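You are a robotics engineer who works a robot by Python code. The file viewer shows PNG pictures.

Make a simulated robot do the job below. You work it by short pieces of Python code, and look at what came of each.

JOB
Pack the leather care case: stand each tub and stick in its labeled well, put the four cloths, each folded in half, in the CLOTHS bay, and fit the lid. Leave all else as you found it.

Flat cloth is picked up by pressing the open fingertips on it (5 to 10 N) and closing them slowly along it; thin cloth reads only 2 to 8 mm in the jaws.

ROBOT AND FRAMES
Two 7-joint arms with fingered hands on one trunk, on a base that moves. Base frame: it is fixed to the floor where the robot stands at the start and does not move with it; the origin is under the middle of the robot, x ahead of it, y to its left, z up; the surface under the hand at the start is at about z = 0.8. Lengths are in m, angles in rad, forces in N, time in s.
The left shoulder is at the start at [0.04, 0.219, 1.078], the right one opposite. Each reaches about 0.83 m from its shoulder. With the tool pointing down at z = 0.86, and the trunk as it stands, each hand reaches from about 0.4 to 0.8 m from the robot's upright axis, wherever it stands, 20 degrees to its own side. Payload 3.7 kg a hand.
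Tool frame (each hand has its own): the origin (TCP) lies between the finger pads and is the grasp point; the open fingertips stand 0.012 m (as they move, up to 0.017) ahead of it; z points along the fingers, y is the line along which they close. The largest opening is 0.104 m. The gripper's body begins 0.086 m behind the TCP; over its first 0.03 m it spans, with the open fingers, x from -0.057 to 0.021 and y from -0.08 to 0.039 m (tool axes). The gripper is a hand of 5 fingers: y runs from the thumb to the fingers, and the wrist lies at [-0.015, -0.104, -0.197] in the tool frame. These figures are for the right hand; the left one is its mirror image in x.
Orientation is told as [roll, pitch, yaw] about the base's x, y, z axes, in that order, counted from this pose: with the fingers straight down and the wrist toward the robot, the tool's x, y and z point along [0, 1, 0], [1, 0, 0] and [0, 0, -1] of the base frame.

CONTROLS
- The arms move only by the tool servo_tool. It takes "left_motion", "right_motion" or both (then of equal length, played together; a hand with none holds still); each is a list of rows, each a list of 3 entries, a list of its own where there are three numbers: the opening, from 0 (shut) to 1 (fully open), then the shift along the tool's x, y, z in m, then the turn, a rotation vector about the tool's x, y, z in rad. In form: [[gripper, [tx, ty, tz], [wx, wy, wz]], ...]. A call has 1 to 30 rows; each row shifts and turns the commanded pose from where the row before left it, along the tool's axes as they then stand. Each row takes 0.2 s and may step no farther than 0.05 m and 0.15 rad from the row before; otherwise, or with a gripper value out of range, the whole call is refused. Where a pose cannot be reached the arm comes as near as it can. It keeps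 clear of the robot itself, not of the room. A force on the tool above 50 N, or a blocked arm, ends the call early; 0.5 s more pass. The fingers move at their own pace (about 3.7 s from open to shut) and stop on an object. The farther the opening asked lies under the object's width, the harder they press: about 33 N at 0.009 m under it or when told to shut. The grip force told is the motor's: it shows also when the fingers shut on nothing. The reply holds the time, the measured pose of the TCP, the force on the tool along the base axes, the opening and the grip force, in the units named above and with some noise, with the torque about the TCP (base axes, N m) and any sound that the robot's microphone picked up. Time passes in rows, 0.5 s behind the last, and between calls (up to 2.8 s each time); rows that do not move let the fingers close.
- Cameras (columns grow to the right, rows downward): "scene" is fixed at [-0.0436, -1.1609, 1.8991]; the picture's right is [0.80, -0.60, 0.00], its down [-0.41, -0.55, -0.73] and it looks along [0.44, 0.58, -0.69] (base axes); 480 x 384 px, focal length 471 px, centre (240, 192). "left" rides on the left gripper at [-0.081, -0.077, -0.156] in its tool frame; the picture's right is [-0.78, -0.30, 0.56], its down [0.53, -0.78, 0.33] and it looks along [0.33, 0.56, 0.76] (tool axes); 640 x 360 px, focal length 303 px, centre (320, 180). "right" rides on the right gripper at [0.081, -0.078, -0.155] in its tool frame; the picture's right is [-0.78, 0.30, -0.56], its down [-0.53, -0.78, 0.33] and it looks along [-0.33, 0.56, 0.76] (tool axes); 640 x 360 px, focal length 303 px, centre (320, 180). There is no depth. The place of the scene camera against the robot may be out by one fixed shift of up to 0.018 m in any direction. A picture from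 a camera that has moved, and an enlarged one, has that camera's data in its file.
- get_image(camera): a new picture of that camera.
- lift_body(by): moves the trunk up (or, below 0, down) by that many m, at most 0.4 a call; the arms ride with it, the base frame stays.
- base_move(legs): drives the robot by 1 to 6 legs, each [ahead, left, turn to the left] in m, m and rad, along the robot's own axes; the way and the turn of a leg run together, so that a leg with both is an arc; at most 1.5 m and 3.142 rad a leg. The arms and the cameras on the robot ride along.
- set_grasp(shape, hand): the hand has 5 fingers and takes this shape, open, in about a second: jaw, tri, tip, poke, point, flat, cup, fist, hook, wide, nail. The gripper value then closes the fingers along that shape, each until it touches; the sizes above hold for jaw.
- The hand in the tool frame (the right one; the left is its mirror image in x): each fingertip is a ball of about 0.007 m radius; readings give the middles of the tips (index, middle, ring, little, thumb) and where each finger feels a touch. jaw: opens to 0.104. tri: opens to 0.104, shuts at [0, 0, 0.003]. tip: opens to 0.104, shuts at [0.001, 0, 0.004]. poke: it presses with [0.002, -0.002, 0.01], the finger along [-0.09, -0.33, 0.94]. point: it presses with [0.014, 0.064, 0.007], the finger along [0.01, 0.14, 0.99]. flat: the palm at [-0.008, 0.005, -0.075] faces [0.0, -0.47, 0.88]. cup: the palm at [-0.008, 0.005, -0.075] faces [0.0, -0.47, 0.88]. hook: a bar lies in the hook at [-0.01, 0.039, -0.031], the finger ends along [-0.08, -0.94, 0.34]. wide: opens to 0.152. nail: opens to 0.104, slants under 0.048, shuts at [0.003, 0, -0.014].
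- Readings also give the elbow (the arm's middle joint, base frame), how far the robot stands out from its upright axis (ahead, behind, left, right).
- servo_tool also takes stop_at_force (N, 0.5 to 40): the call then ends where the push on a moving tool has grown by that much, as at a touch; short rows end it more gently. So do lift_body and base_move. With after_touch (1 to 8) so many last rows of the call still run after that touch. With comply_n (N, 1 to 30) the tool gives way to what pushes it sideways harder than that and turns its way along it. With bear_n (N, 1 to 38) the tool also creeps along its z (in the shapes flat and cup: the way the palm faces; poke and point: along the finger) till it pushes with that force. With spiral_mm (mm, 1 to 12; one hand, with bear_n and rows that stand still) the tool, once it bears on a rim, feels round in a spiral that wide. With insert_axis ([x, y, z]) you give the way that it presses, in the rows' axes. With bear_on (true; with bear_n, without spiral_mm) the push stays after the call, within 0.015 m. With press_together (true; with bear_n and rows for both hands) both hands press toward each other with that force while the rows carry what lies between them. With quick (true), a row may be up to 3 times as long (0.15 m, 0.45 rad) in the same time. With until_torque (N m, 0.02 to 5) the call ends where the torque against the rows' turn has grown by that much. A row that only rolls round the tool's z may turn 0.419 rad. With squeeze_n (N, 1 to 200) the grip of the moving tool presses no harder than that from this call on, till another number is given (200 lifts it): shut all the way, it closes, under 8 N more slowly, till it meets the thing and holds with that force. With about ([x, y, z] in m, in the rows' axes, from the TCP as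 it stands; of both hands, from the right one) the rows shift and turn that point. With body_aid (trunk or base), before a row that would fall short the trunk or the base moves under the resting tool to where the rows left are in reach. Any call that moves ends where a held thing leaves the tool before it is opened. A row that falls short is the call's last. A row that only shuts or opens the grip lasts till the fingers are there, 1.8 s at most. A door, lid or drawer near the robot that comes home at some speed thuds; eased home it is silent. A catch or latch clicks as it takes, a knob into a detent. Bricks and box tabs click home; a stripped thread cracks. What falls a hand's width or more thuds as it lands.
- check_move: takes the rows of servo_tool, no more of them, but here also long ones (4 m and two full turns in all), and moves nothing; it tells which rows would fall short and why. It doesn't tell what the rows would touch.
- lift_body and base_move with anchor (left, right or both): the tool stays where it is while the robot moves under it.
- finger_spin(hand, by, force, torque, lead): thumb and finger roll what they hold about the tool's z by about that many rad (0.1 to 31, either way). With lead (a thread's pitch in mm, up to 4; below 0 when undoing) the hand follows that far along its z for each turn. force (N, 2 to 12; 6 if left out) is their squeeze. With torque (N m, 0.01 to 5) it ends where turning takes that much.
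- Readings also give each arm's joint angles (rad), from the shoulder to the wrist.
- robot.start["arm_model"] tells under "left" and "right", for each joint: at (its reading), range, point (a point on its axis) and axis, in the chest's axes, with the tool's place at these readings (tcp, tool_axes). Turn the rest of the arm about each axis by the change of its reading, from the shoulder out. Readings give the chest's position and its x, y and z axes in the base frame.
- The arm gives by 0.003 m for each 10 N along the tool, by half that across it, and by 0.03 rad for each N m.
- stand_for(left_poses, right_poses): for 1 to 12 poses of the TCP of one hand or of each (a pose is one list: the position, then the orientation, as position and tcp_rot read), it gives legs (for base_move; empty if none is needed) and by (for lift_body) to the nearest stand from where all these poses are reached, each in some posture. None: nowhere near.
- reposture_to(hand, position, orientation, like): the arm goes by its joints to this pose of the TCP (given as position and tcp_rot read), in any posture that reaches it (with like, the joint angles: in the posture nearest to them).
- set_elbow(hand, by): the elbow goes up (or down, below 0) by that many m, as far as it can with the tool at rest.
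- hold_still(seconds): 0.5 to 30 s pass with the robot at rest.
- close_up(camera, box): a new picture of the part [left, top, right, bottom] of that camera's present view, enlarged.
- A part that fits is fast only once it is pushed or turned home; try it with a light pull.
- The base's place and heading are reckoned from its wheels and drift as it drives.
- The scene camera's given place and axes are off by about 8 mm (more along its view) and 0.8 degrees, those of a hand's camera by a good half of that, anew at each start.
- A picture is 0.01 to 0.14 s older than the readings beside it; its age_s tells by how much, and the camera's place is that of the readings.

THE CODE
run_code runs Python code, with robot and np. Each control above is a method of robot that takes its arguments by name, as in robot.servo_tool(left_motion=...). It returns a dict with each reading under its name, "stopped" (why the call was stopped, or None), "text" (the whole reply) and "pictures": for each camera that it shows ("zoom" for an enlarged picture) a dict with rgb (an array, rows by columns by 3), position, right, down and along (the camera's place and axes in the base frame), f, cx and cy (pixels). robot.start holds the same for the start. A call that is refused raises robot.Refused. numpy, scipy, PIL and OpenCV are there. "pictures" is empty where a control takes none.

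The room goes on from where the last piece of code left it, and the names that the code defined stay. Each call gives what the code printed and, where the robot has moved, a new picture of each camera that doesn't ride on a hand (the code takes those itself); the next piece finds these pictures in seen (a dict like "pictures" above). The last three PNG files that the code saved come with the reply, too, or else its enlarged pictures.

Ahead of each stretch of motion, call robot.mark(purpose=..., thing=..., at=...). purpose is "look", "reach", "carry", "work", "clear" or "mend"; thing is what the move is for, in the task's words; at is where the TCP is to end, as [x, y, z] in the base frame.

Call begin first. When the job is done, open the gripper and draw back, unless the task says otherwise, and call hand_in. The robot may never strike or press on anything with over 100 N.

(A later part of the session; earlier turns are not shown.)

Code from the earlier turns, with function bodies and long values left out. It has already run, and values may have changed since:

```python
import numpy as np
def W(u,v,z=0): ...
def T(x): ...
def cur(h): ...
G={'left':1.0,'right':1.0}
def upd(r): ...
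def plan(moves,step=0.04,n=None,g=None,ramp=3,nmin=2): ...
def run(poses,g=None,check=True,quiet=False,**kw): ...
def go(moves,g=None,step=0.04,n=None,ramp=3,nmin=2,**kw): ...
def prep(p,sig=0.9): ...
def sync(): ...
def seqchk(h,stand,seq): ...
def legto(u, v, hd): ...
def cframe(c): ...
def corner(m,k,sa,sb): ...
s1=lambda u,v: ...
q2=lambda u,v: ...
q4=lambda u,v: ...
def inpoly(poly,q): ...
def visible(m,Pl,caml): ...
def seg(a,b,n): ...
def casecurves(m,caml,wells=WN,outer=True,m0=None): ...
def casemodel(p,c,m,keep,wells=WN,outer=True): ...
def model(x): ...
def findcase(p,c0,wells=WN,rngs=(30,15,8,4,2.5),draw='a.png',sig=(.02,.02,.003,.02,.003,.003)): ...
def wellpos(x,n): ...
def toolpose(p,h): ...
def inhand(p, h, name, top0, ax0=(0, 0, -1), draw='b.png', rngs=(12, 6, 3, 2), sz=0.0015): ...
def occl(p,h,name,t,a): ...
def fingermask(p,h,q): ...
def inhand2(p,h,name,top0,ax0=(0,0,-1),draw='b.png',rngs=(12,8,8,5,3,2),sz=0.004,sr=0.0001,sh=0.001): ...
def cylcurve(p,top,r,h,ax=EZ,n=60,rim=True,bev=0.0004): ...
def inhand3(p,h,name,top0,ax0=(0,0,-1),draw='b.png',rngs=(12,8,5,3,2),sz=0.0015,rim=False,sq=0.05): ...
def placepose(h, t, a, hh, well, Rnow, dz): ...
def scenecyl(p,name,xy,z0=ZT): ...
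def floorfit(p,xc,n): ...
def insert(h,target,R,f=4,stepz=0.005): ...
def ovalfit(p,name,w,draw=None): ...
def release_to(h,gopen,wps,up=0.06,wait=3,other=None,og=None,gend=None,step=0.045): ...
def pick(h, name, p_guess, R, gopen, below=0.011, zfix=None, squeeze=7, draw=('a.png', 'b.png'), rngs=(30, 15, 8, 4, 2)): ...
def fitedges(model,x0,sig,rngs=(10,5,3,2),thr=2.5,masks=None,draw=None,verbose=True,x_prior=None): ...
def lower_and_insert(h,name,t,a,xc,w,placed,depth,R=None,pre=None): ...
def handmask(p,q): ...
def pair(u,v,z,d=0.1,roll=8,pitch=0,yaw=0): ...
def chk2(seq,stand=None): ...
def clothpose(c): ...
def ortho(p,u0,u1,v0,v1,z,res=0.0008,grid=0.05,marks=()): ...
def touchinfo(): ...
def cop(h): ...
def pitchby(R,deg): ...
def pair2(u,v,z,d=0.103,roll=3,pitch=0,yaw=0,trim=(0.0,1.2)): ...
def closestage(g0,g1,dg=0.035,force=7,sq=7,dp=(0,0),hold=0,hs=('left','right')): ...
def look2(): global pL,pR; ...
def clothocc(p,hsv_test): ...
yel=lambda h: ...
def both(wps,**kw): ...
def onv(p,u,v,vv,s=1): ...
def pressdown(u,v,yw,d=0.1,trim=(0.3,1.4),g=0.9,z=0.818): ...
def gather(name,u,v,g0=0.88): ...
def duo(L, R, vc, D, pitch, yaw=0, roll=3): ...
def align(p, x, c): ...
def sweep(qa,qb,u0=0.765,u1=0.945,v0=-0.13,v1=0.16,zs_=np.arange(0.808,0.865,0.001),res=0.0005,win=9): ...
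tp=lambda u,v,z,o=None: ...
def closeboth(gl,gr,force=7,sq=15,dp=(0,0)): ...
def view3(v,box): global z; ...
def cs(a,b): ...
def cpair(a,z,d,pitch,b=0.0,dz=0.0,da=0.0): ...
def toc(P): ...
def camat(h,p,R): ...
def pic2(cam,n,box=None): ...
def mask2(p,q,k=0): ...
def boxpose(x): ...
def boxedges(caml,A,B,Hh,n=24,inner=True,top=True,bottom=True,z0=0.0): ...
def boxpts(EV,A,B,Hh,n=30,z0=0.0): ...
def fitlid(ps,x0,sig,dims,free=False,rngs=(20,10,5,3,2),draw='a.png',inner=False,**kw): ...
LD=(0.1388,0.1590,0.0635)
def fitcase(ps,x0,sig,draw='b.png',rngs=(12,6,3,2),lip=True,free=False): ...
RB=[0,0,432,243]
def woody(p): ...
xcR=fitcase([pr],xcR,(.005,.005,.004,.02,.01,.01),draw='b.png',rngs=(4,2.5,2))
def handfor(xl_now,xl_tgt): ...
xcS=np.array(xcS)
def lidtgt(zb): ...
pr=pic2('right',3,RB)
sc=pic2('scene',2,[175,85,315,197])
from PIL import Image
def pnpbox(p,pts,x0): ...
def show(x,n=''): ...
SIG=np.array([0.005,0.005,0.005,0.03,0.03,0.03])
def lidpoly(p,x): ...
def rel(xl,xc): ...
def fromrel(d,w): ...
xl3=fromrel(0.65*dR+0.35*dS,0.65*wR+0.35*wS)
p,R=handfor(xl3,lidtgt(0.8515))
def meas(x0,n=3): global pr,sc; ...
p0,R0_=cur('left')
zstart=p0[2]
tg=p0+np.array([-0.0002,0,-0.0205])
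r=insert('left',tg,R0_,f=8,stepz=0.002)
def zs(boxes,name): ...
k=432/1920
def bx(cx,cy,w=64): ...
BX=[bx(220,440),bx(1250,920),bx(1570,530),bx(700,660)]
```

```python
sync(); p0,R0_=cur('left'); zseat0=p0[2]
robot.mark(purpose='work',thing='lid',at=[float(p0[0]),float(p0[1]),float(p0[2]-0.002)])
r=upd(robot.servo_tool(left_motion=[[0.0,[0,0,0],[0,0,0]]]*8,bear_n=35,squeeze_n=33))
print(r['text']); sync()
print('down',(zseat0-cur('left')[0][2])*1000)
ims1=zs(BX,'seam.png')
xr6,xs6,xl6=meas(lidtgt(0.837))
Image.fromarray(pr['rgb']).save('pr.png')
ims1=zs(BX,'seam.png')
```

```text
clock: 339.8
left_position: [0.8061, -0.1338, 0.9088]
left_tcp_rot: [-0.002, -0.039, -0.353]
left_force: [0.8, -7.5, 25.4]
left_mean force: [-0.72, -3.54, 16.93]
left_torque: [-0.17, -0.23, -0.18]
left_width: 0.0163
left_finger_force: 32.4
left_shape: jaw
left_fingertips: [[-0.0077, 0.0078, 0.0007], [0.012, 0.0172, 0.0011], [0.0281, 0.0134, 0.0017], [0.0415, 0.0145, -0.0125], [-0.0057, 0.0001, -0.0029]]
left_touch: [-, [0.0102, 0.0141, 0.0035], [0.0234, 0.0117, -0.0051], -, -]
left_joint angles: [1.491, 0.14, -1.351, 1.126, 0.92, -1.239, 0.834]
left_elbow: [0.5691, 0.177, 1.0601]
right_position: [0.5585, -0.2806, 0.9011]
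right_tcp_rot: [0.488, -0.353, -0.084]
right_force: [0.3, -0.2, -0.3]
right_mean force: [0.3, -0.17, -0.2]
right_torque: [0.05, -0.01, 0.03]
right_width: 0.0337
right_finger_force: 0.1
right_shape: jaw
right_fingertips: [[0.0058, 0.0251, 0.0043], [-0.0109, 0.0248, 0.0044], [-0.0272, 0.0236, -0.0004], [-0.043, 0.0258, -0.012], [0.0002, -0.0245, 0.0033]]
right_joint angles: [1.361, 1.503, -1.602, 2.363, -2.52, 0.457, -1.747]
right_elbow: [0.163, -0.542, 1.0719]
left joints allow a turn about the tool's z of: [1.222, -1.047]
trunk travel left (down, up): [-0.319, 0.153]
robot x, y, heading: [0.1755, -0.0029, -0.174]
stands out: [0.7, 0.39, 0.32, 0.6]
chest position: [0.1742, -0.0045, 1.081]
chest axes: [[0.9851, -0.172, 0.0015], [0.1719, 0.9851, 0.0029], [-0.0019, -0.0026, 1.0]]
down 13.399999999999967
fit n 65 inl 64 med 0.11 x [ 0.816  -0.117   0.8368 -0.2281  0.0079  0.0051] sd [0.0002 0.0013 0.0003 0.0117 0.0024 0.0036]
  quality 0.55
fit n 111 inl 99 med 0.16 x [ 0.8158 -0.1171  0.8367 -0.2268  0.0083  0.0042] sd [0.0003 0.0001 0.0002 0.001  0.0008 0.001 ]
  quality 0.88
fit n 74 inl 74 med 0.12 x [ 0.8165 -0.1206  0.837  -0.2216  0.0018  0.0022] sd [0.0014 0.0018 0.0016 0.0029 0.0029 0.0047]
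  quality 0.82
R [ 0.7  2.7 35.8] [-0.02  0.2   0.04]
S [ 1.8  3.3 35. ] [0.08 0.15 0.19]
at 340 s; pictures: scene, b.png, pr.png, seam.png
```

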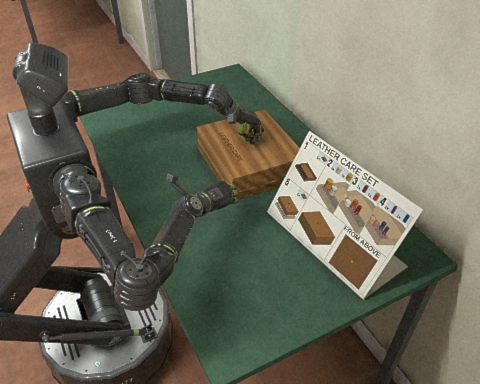

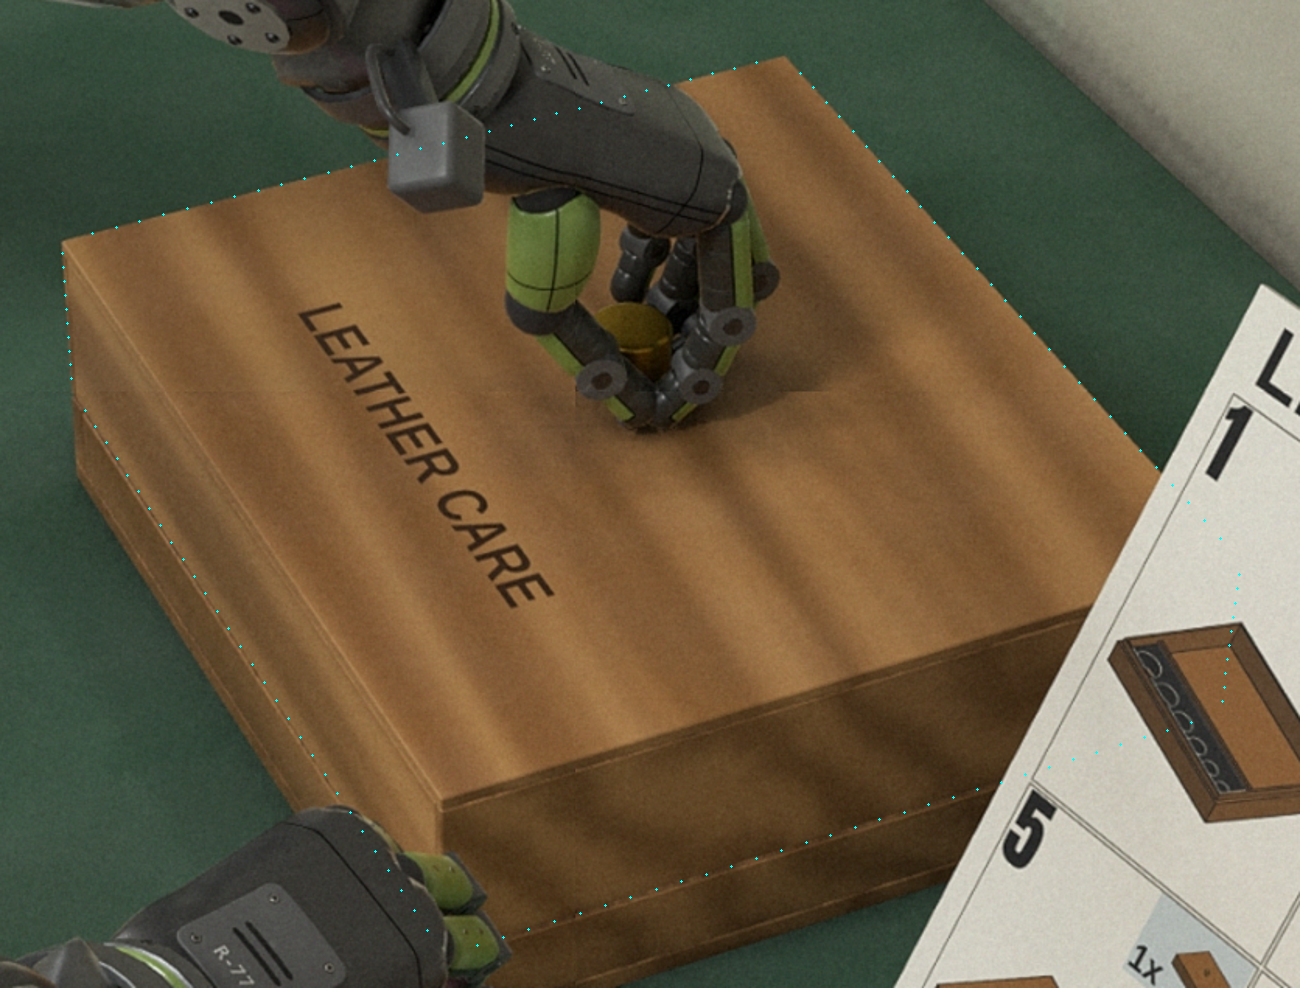

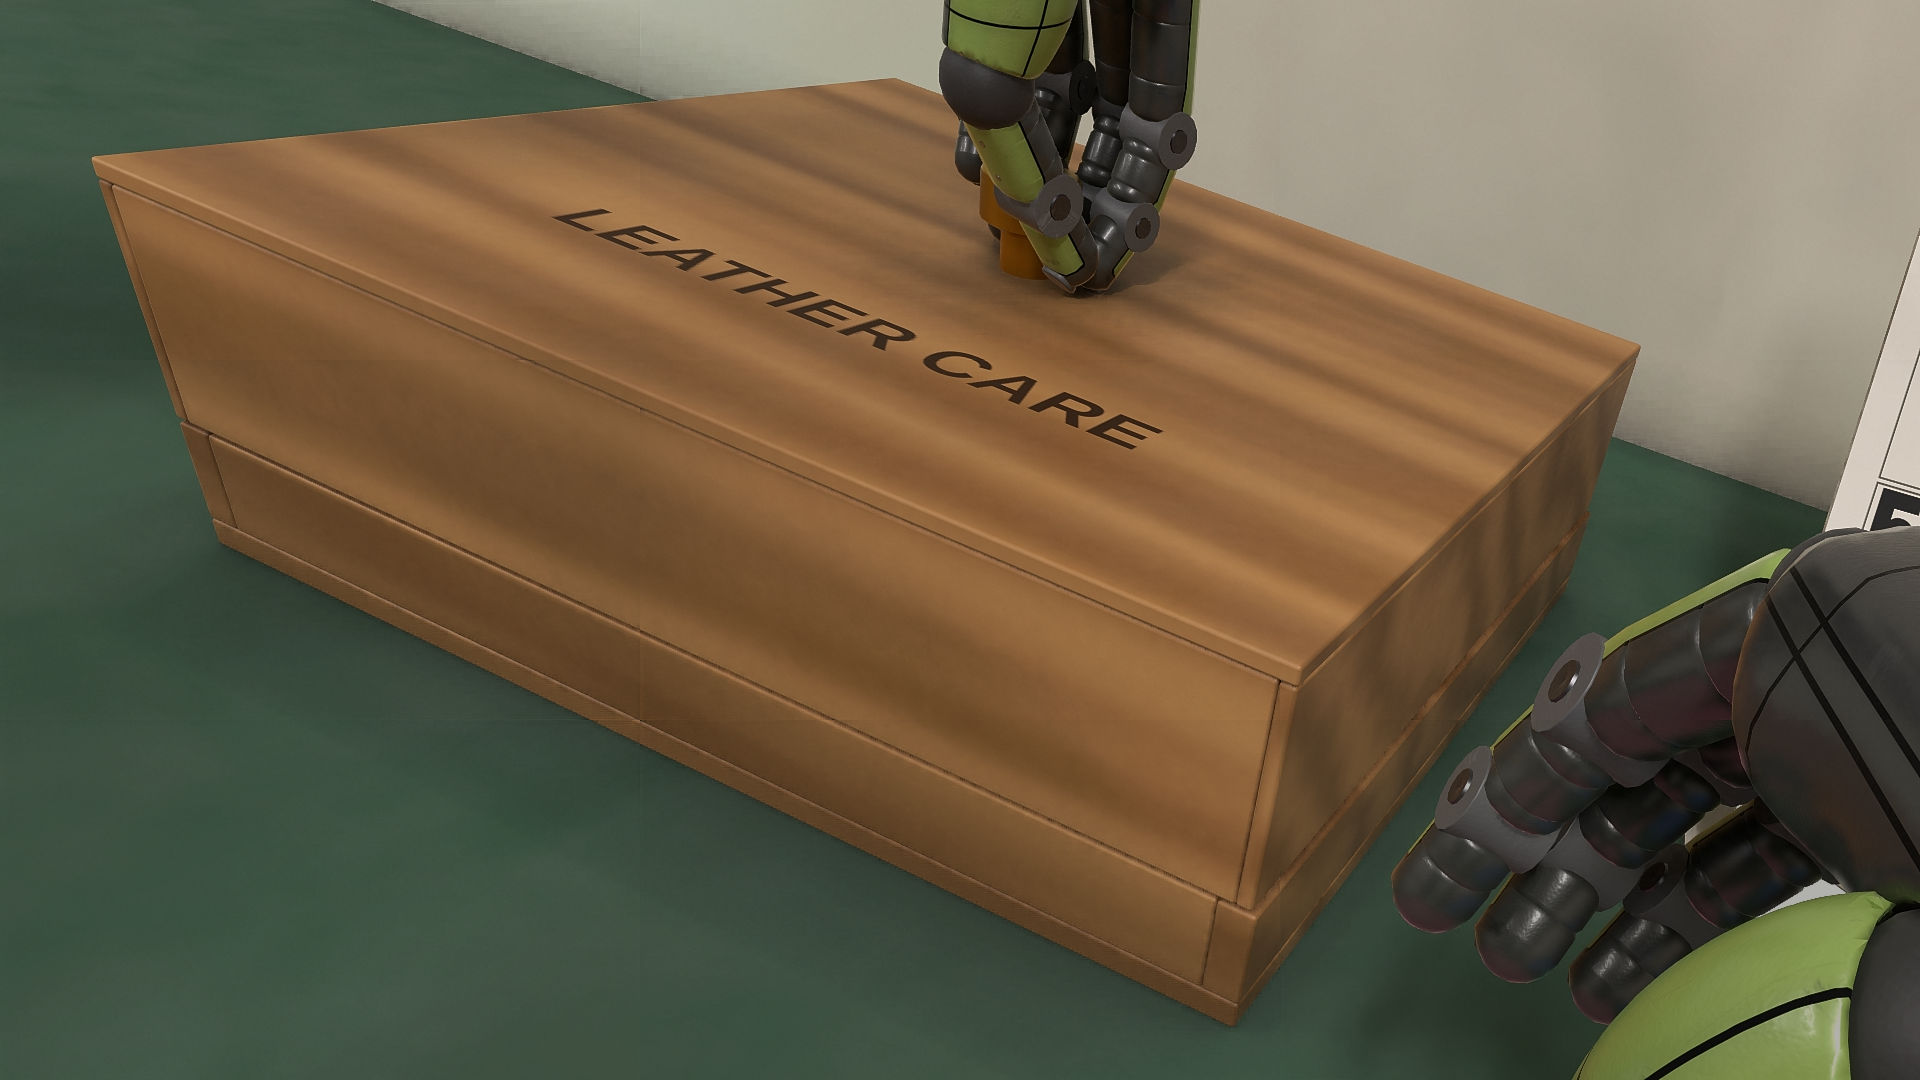

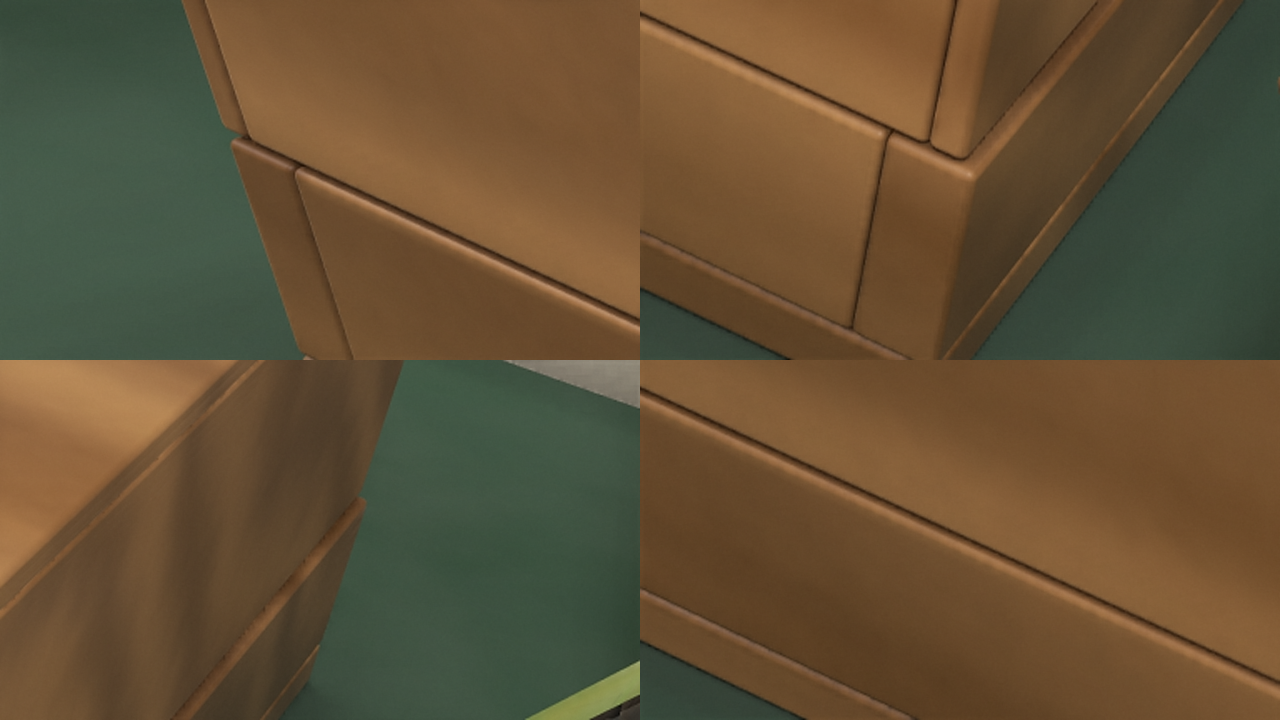

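```python
sync(); p0,R0_=cur('left')
robot.mark(purpose='work',thing='lid',at=[float(p0[0]),float(p0[1]),float(p0[2]-0.001)])
r=upd(robot.servo_tool(left_motion=[[0.0,[0,0,0],[0,0,0]]]*6,bear_n=37))
print('\n'.join(l for l in r['text'].split('\n') if not l.startswith('right'))); sync()
print('down',(p0[2]-cur('left')[0][2])*1000)
xr7,xs7,xl7=meas(xl6)
Image.fromarray(pr['rgb']).save('pr.png')
ims2=zs(BX,'seam.png')
```

```text
clock: 341.5
left_position: [0.808, -0.1329, 0.9092]
left_tcp_rot: [-0.007, -0.047, -0.349]
left_force: [4.0, -5.9, 34.6]
left_mean force: [1.95, -6.92, 30.72]
left_torque: [-0.26, -0.23, -0.12]
left_width: 0.0136
left_finger_force: 32.8
left_shape: jaw
left_fingertips: [[-0.0066, 0.0102, 0.001], [0.0108, 0.0143, 0.0027], [0.0279, 0.0108, 0.0007], [0.0425, 0.0126, -0.0127], [-0.0085, 0.0028, -0.0026]]
left_touch: [-, [0.01, 0.0121, 0.0034], -, -, -]
left_joint angles: [1.487, 0.141, -1.347, 1.124, 0.913, -1.23, 0.834]
left_elbow: [0.5689, 0.178, 1.0588]
left joints allow a turn about the tool's z of: [1.222, -1.047]
trunk travel left (down, up): [-0.319, 0.153]
robot x, y, heading: [0.1755, -0.0029, -0.174]
stands out: [0.7, 0.39, 0.32, 0.6]
chest position: [0.1737, -0.0042, 1.081]
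chest axes: [[0.9851, -0.1718, 0.0021], [0.1718, 0.9851, 0.0025], [-0.0025, -0.0021, 1.0]]
down -0.39999999999995595
fit n 65 inl 64 med 0.09 x [ 0.8156 -0.1162  0.8368 -0.2285  0.0078  0.0055] sd [0.0002 0.0013 0.0003 0.0116 0.0024 0.0036]
  quality 0.55
fit n 111 inl 108 med 0.21 x [ 0.8156 -0.1163  0.8365 -0.2275  0.0085  0.0036] sd [0.0003 0.0001 0.0001 0.0009 0.0008 0.001 ]
  quality 0.94
fit n 79 inl 78 med 0.13 x [ 0.8163 -0.1198  0.8369 -0.2216  0.003   0.0013] sd [0.0014 0.0018 0.0016 0.0029 0.0033 0.0049]
  quality 0.91
R [ 0.3  3.4 35.6] [0.   0.17 0.01]
S [ 1.4  4.  34.9] [0.15 0.11 0.19]
at 342 s; pictures: scene, b.png, pr.png, seam.png
```

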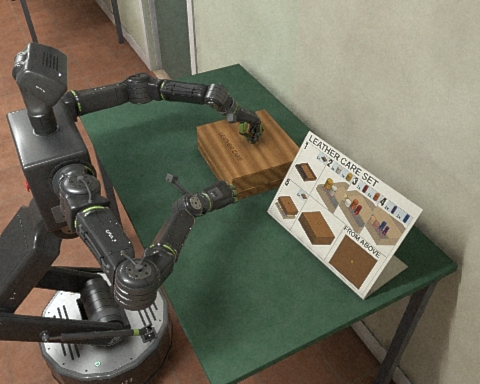

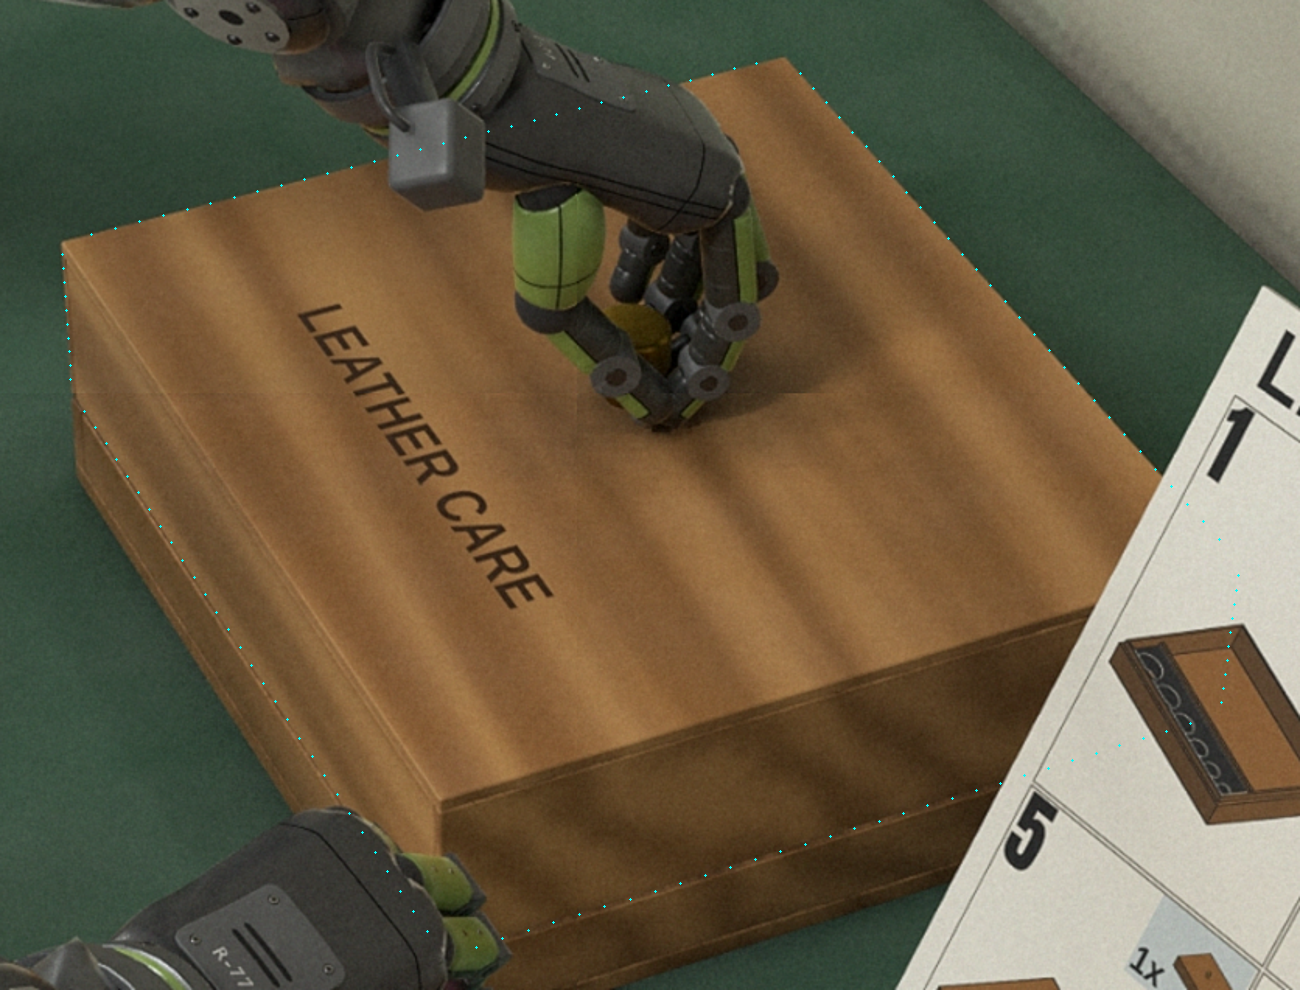

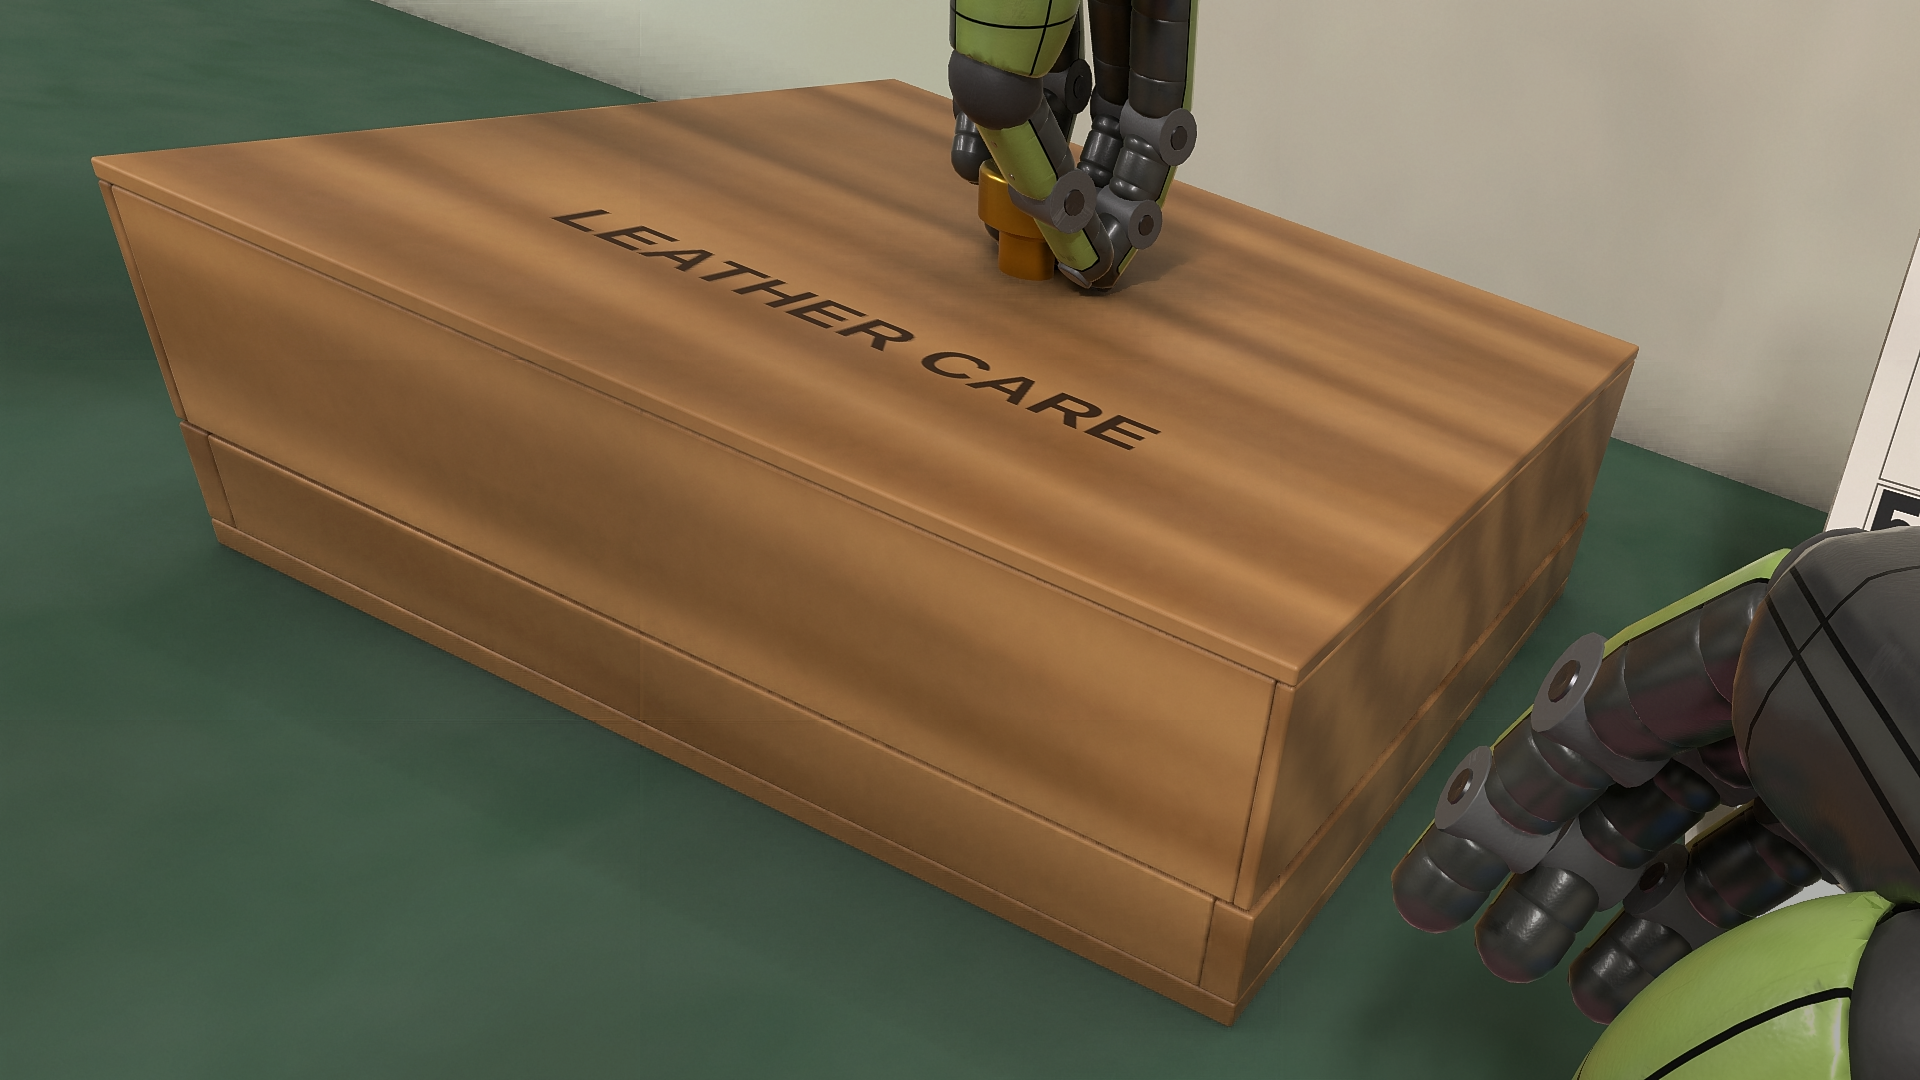

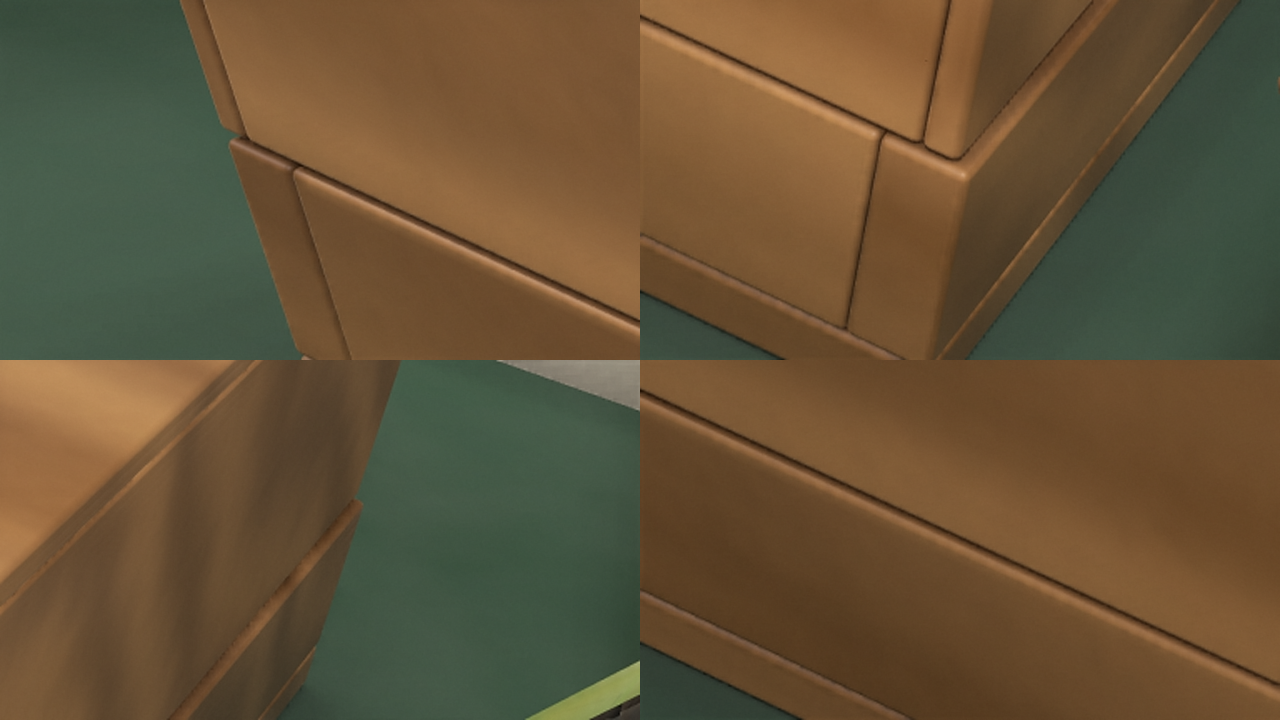

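```python
c=pic2('scene',2,[262,130,427,262]); Image.fromarray(c['rgb']).save('card.png')
c2=robot.close_up(camera='scene',box=[265,175,345,239])['pictures']['zoom']; Image.fromarray(c2['rgb']).resize((960,768),Image.LANCZOS).save('card2.png')
```

```text
at 342 s; pictures: card.png, card2.png
```

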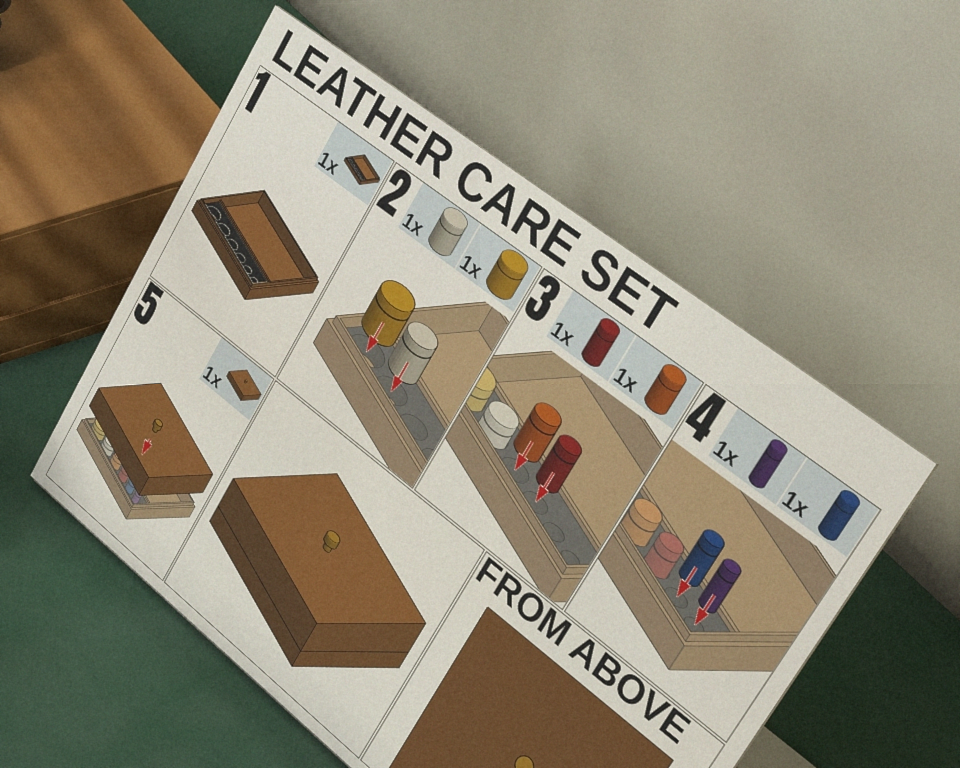

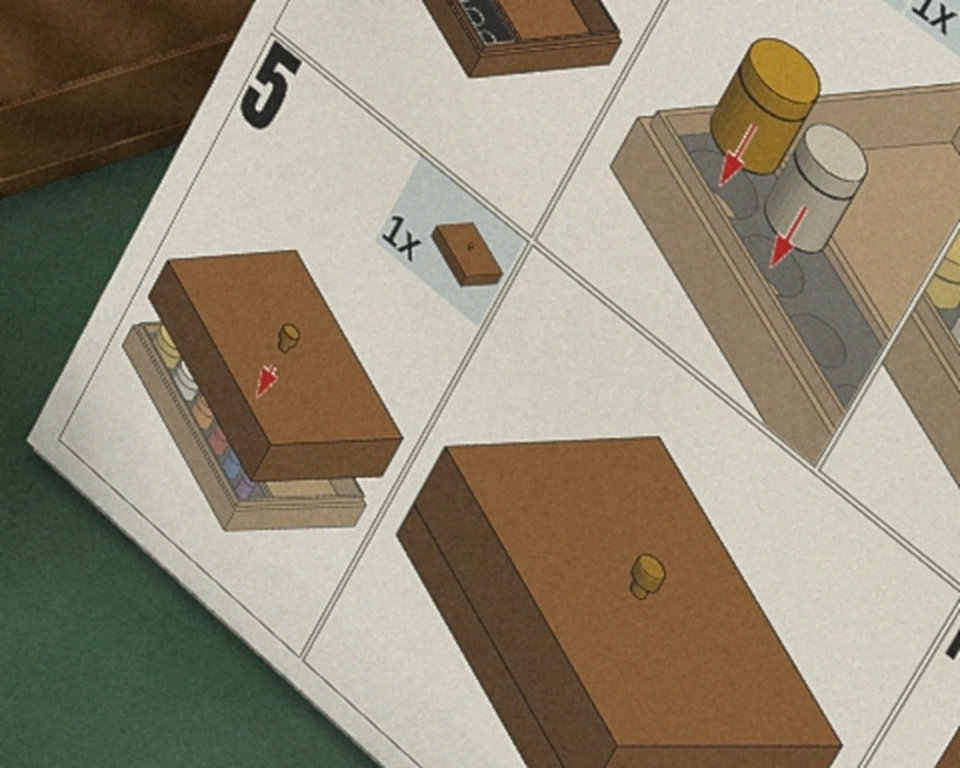

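```python
p0,R0_=cur('left')
robot.mark(purpose='clear',thing='lid',at=[float(p0[0]),float(p0[1]),float(p0[2]+0.006)])
rows=[[0.62,[0,0,-dz],[0,0,0]] for dz in (0.007,0.006,0.002,0.001,0.001,0.001)]
r=upd(robot.servo_tool(left_motion=rows,squeeze_n=200)); G['left']=0.62; sync()
print('\n'.join(l for l in r['text'].split('\n') if not l.startswith('right')))
xr8,xs8,xl8=meas(xl7)
ims3=zs(BX,'seam.png')
Image.fromarray(pr['rgb']).save('pr.png')
```

```text
clock: 343.4
left_position: [0.8071, -0.128, 0.9111]
left_tcp_rot: [0.002, -0.028, -0.339]
left_force: [0.3, 0.7, 14.7]
left_torque: [-0.27, -0.35, 0.0]
left_width: 0.0384
left_finger_force: 0.1
left_shape: jaw
left_fingertips: [[-0.0054, 0.0271, 0.0026], [0.0113, 0.032, 0.0034], [0.0276, 0.0378, -0.0007], [0.0421, 0.0395, -0.0117], [-0.0023, -0.0133, 0.0006]]
left_touch: [[-0.0096, 0.0286, 0.0108], -, -, -, -]
left_joint angles: [1.494, 0.141, -1.344, 1.126, 0.92, -1.262, 0.834]
left_elbow: [0.5689, 0.1781, 1.062]
left joints allow a turn about the tool's z of: [1.222, -1.047]
trunk travel left (down, up): [-0.319, 0.153]
robot x, y, heading: [0.1754, -0.0028, -0.174]
stands out: [0.71, 0.39, 0.32, 0.6]
chest position: [0.1752, -0.0034, 1.0808]
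chest axes: [[0.9852, -0.1716, 0.0005], [0.1716, 0.9852, 0.0016], [-0.0008, -0.0015, 1.0]]
fit n 67 inl 64 med 0.11 x [ 0.8155 -0.1161  0.8367 -0.2318  0.0073  0.0046] sd [0.0002 0.0012 0.0003 0.0114 0.0024 0.0035]
  quality 0.55
fit n 112 inl 107 med 0.28 x [ 0.8154 -0.1165  0.8365 -0.2284  0.0086  0.0037] sd [0.0002 0.0001 0.0001 0.001  0.0008 0.0009]
  quality 0.95
fit n 79 inl 73 med 0.09 x [ 0.8157 -0.1201  0.8371 -0.2209  0.0048  0.0011] sd [0.0014 0.0018 0.0015 0.0027 0.0028 0.0046]
  quality 0.79
R [ 0.2  3.2 35.6] [ 0.    0.18 -0.04]
S [ 0.9  3.5 35.1] [0.26 0.13 0.23]
at 344 s; pictures: scene, b.png, seam.png, pr.png
```

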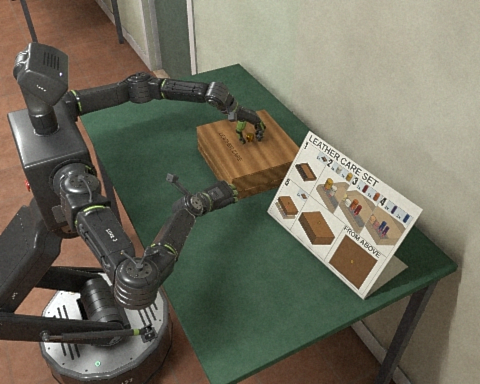

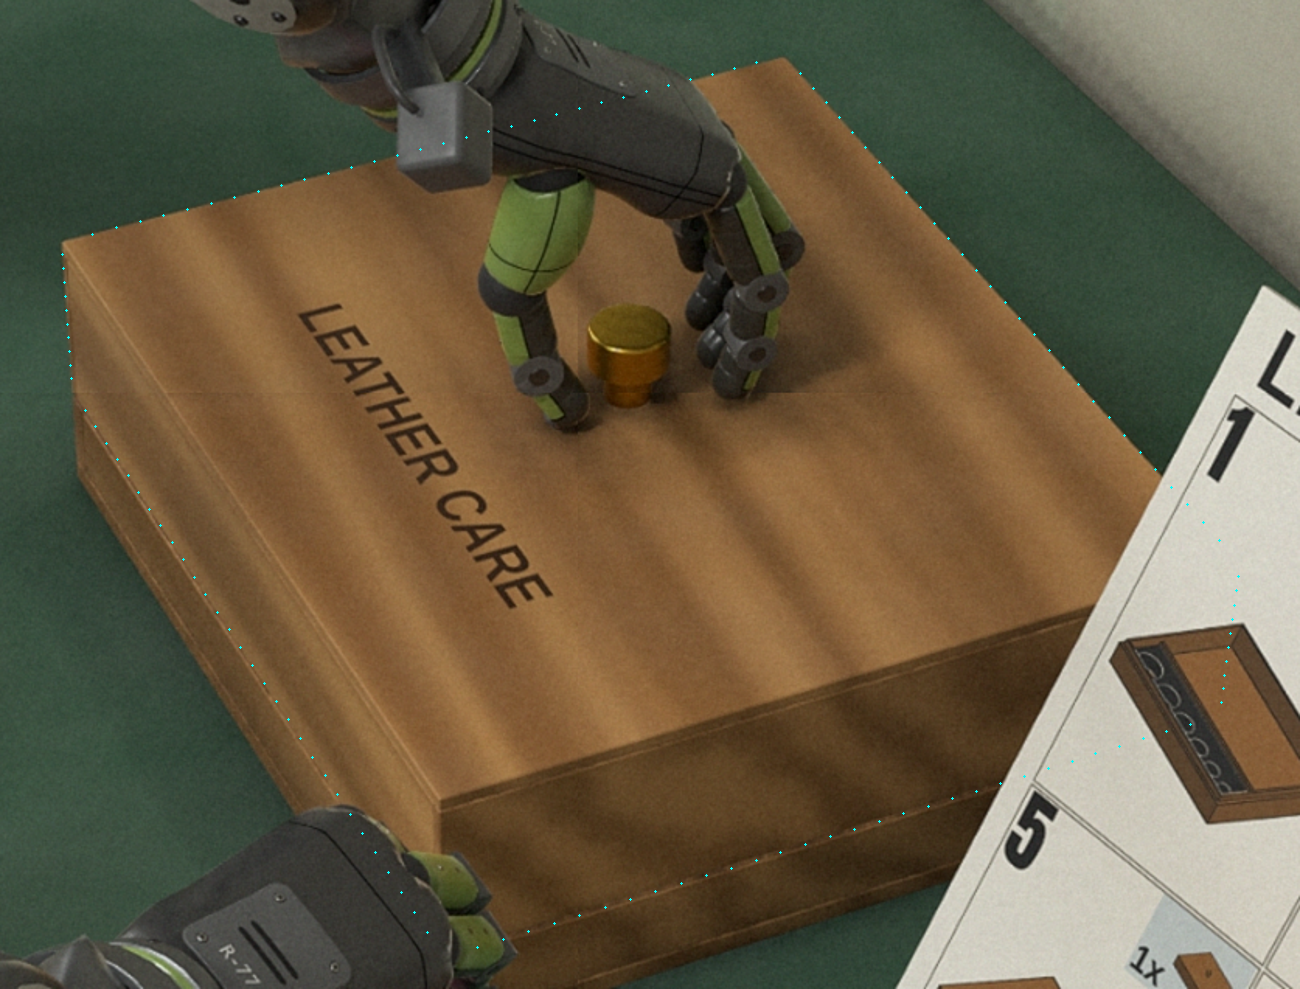

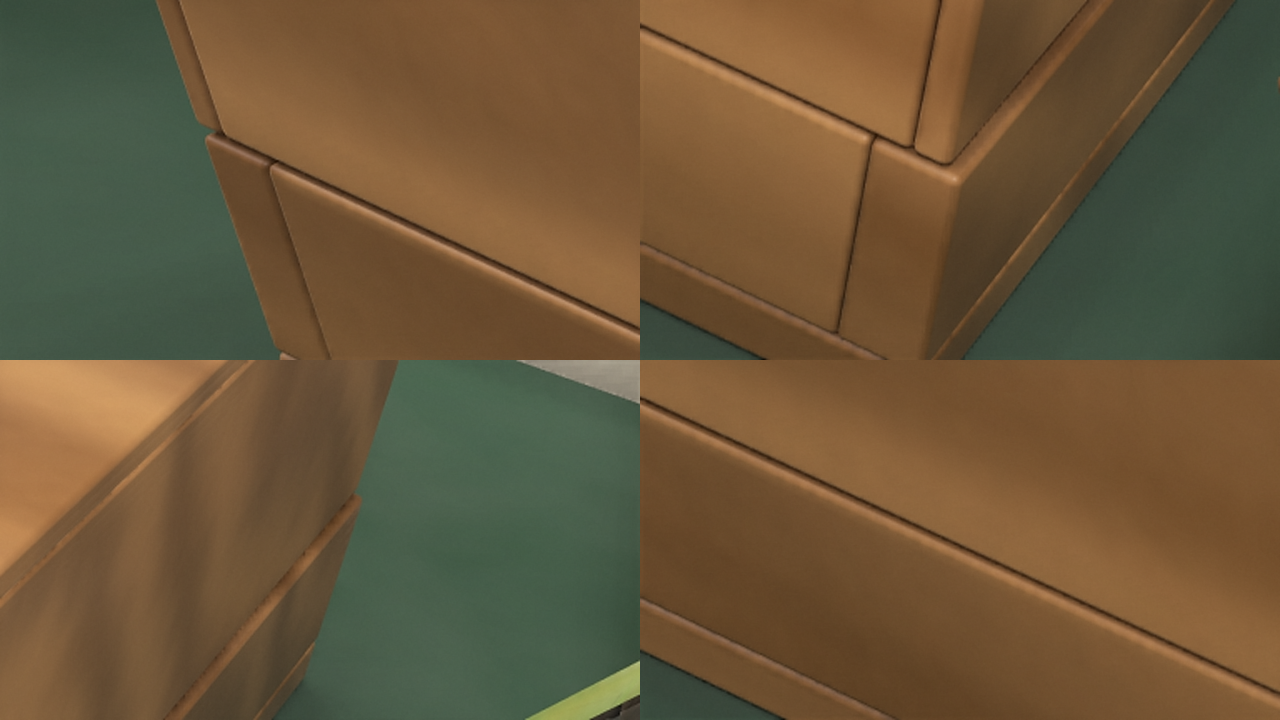

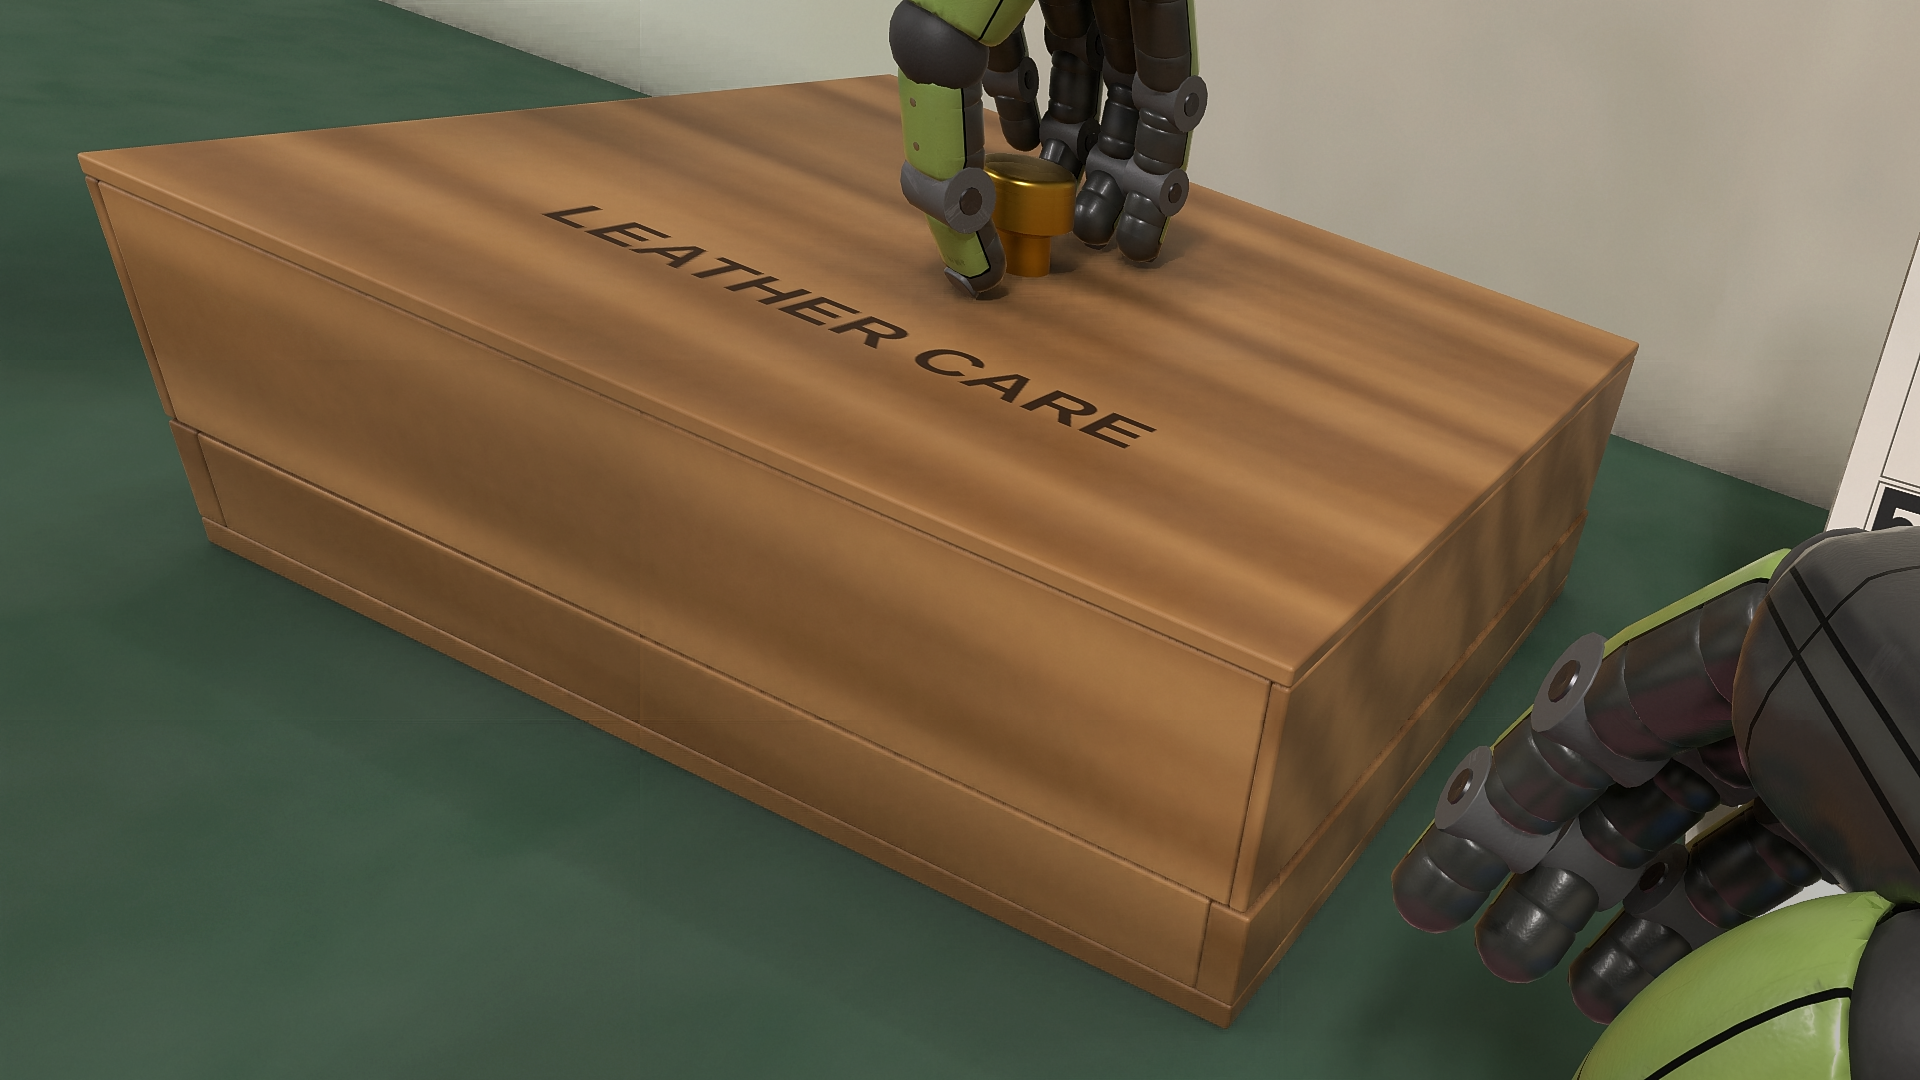

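```python
sync(); pL,RL=cur('left'); pR_,RR=cur('right')
tL=W(0.64,0.13,1.01); tR=W(0.545,-0.21,0.97)
pl_=plan({'left':[(pL+np.array([0,0,0.075]),RL),(tL,RL)],'right':[(tR,RR)]},step=0.035,ramp=3)
print(len(pl_['left']),[np.round(T(p),3).tolist() for p,R in pl_['left']])
robot.mark(purpose='clear',thing='lid',at=[float(a) for a in tL])
r=run(pl_,{'left':1.0,'right':1.0})
print(r['left_width'],r['right_width'],[l for l in r['text'].split('\n') if 'sound' in l.lower() or 'heard' in l.lower()])
f1=pic2('scene',2,[175,85,315,197]); Image.fromarray(f1['rgb']).save('f1.png')
f2=pic2('scene',3); Image.fromarray(f2['rgb']).save('f2.png')
f3=pic2('right',2); f4=pic2('left',2); Image.fromarray(np.vstack([f3['rgb'],f4['rgb']])).save('f3.png')
```

```text
11 [[0.817, 0.011, 0.919], [0.817, 0.011, 0.937], [0.815, 0.013, 0.967], [0.795, 0.026, 0.988], [0.768, 0.044, 0.993], [0.741, 0.063, 0.996], [0.713, 0.081, 1.0], [0.686, 0.099, 1.004], [0.662, 0.115, 1.007], [0.646, 0.126, 1.009], [0.64, 0.13, 1.01]]
left T [0.642  0.1311 1.0037] err [ 2.1  0.7 -6.3] [0.015 0.022 0.001] F [0.2, -0.1, -0.6] w 0.101 ff 0.0 elb [0.475  0.4284 1.0949] q [1.59, 0.667, -1.173, 2.026, 1.162, -1.669, 1.087]
right T [ 0.5467 -0.2091  0.9695] err [ 1.8  0.6 -0.5] [0.    0.001 0.002] F [0.5, 0.3, -0.3] w 0.0945 ff 0.1 elb [ 0.1672 -0.5051  1.092 ] q [1.436, 1.78, -1.408, 2.501, -1.899, 0.506, -2.21]
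t 347.1 stopped None base [0.1755, -0.0029, -0.174] chest z 1.082
0.101 0.0945 []
at 351 s; pictures: scene, f1.png, f2.png, f3.png
```

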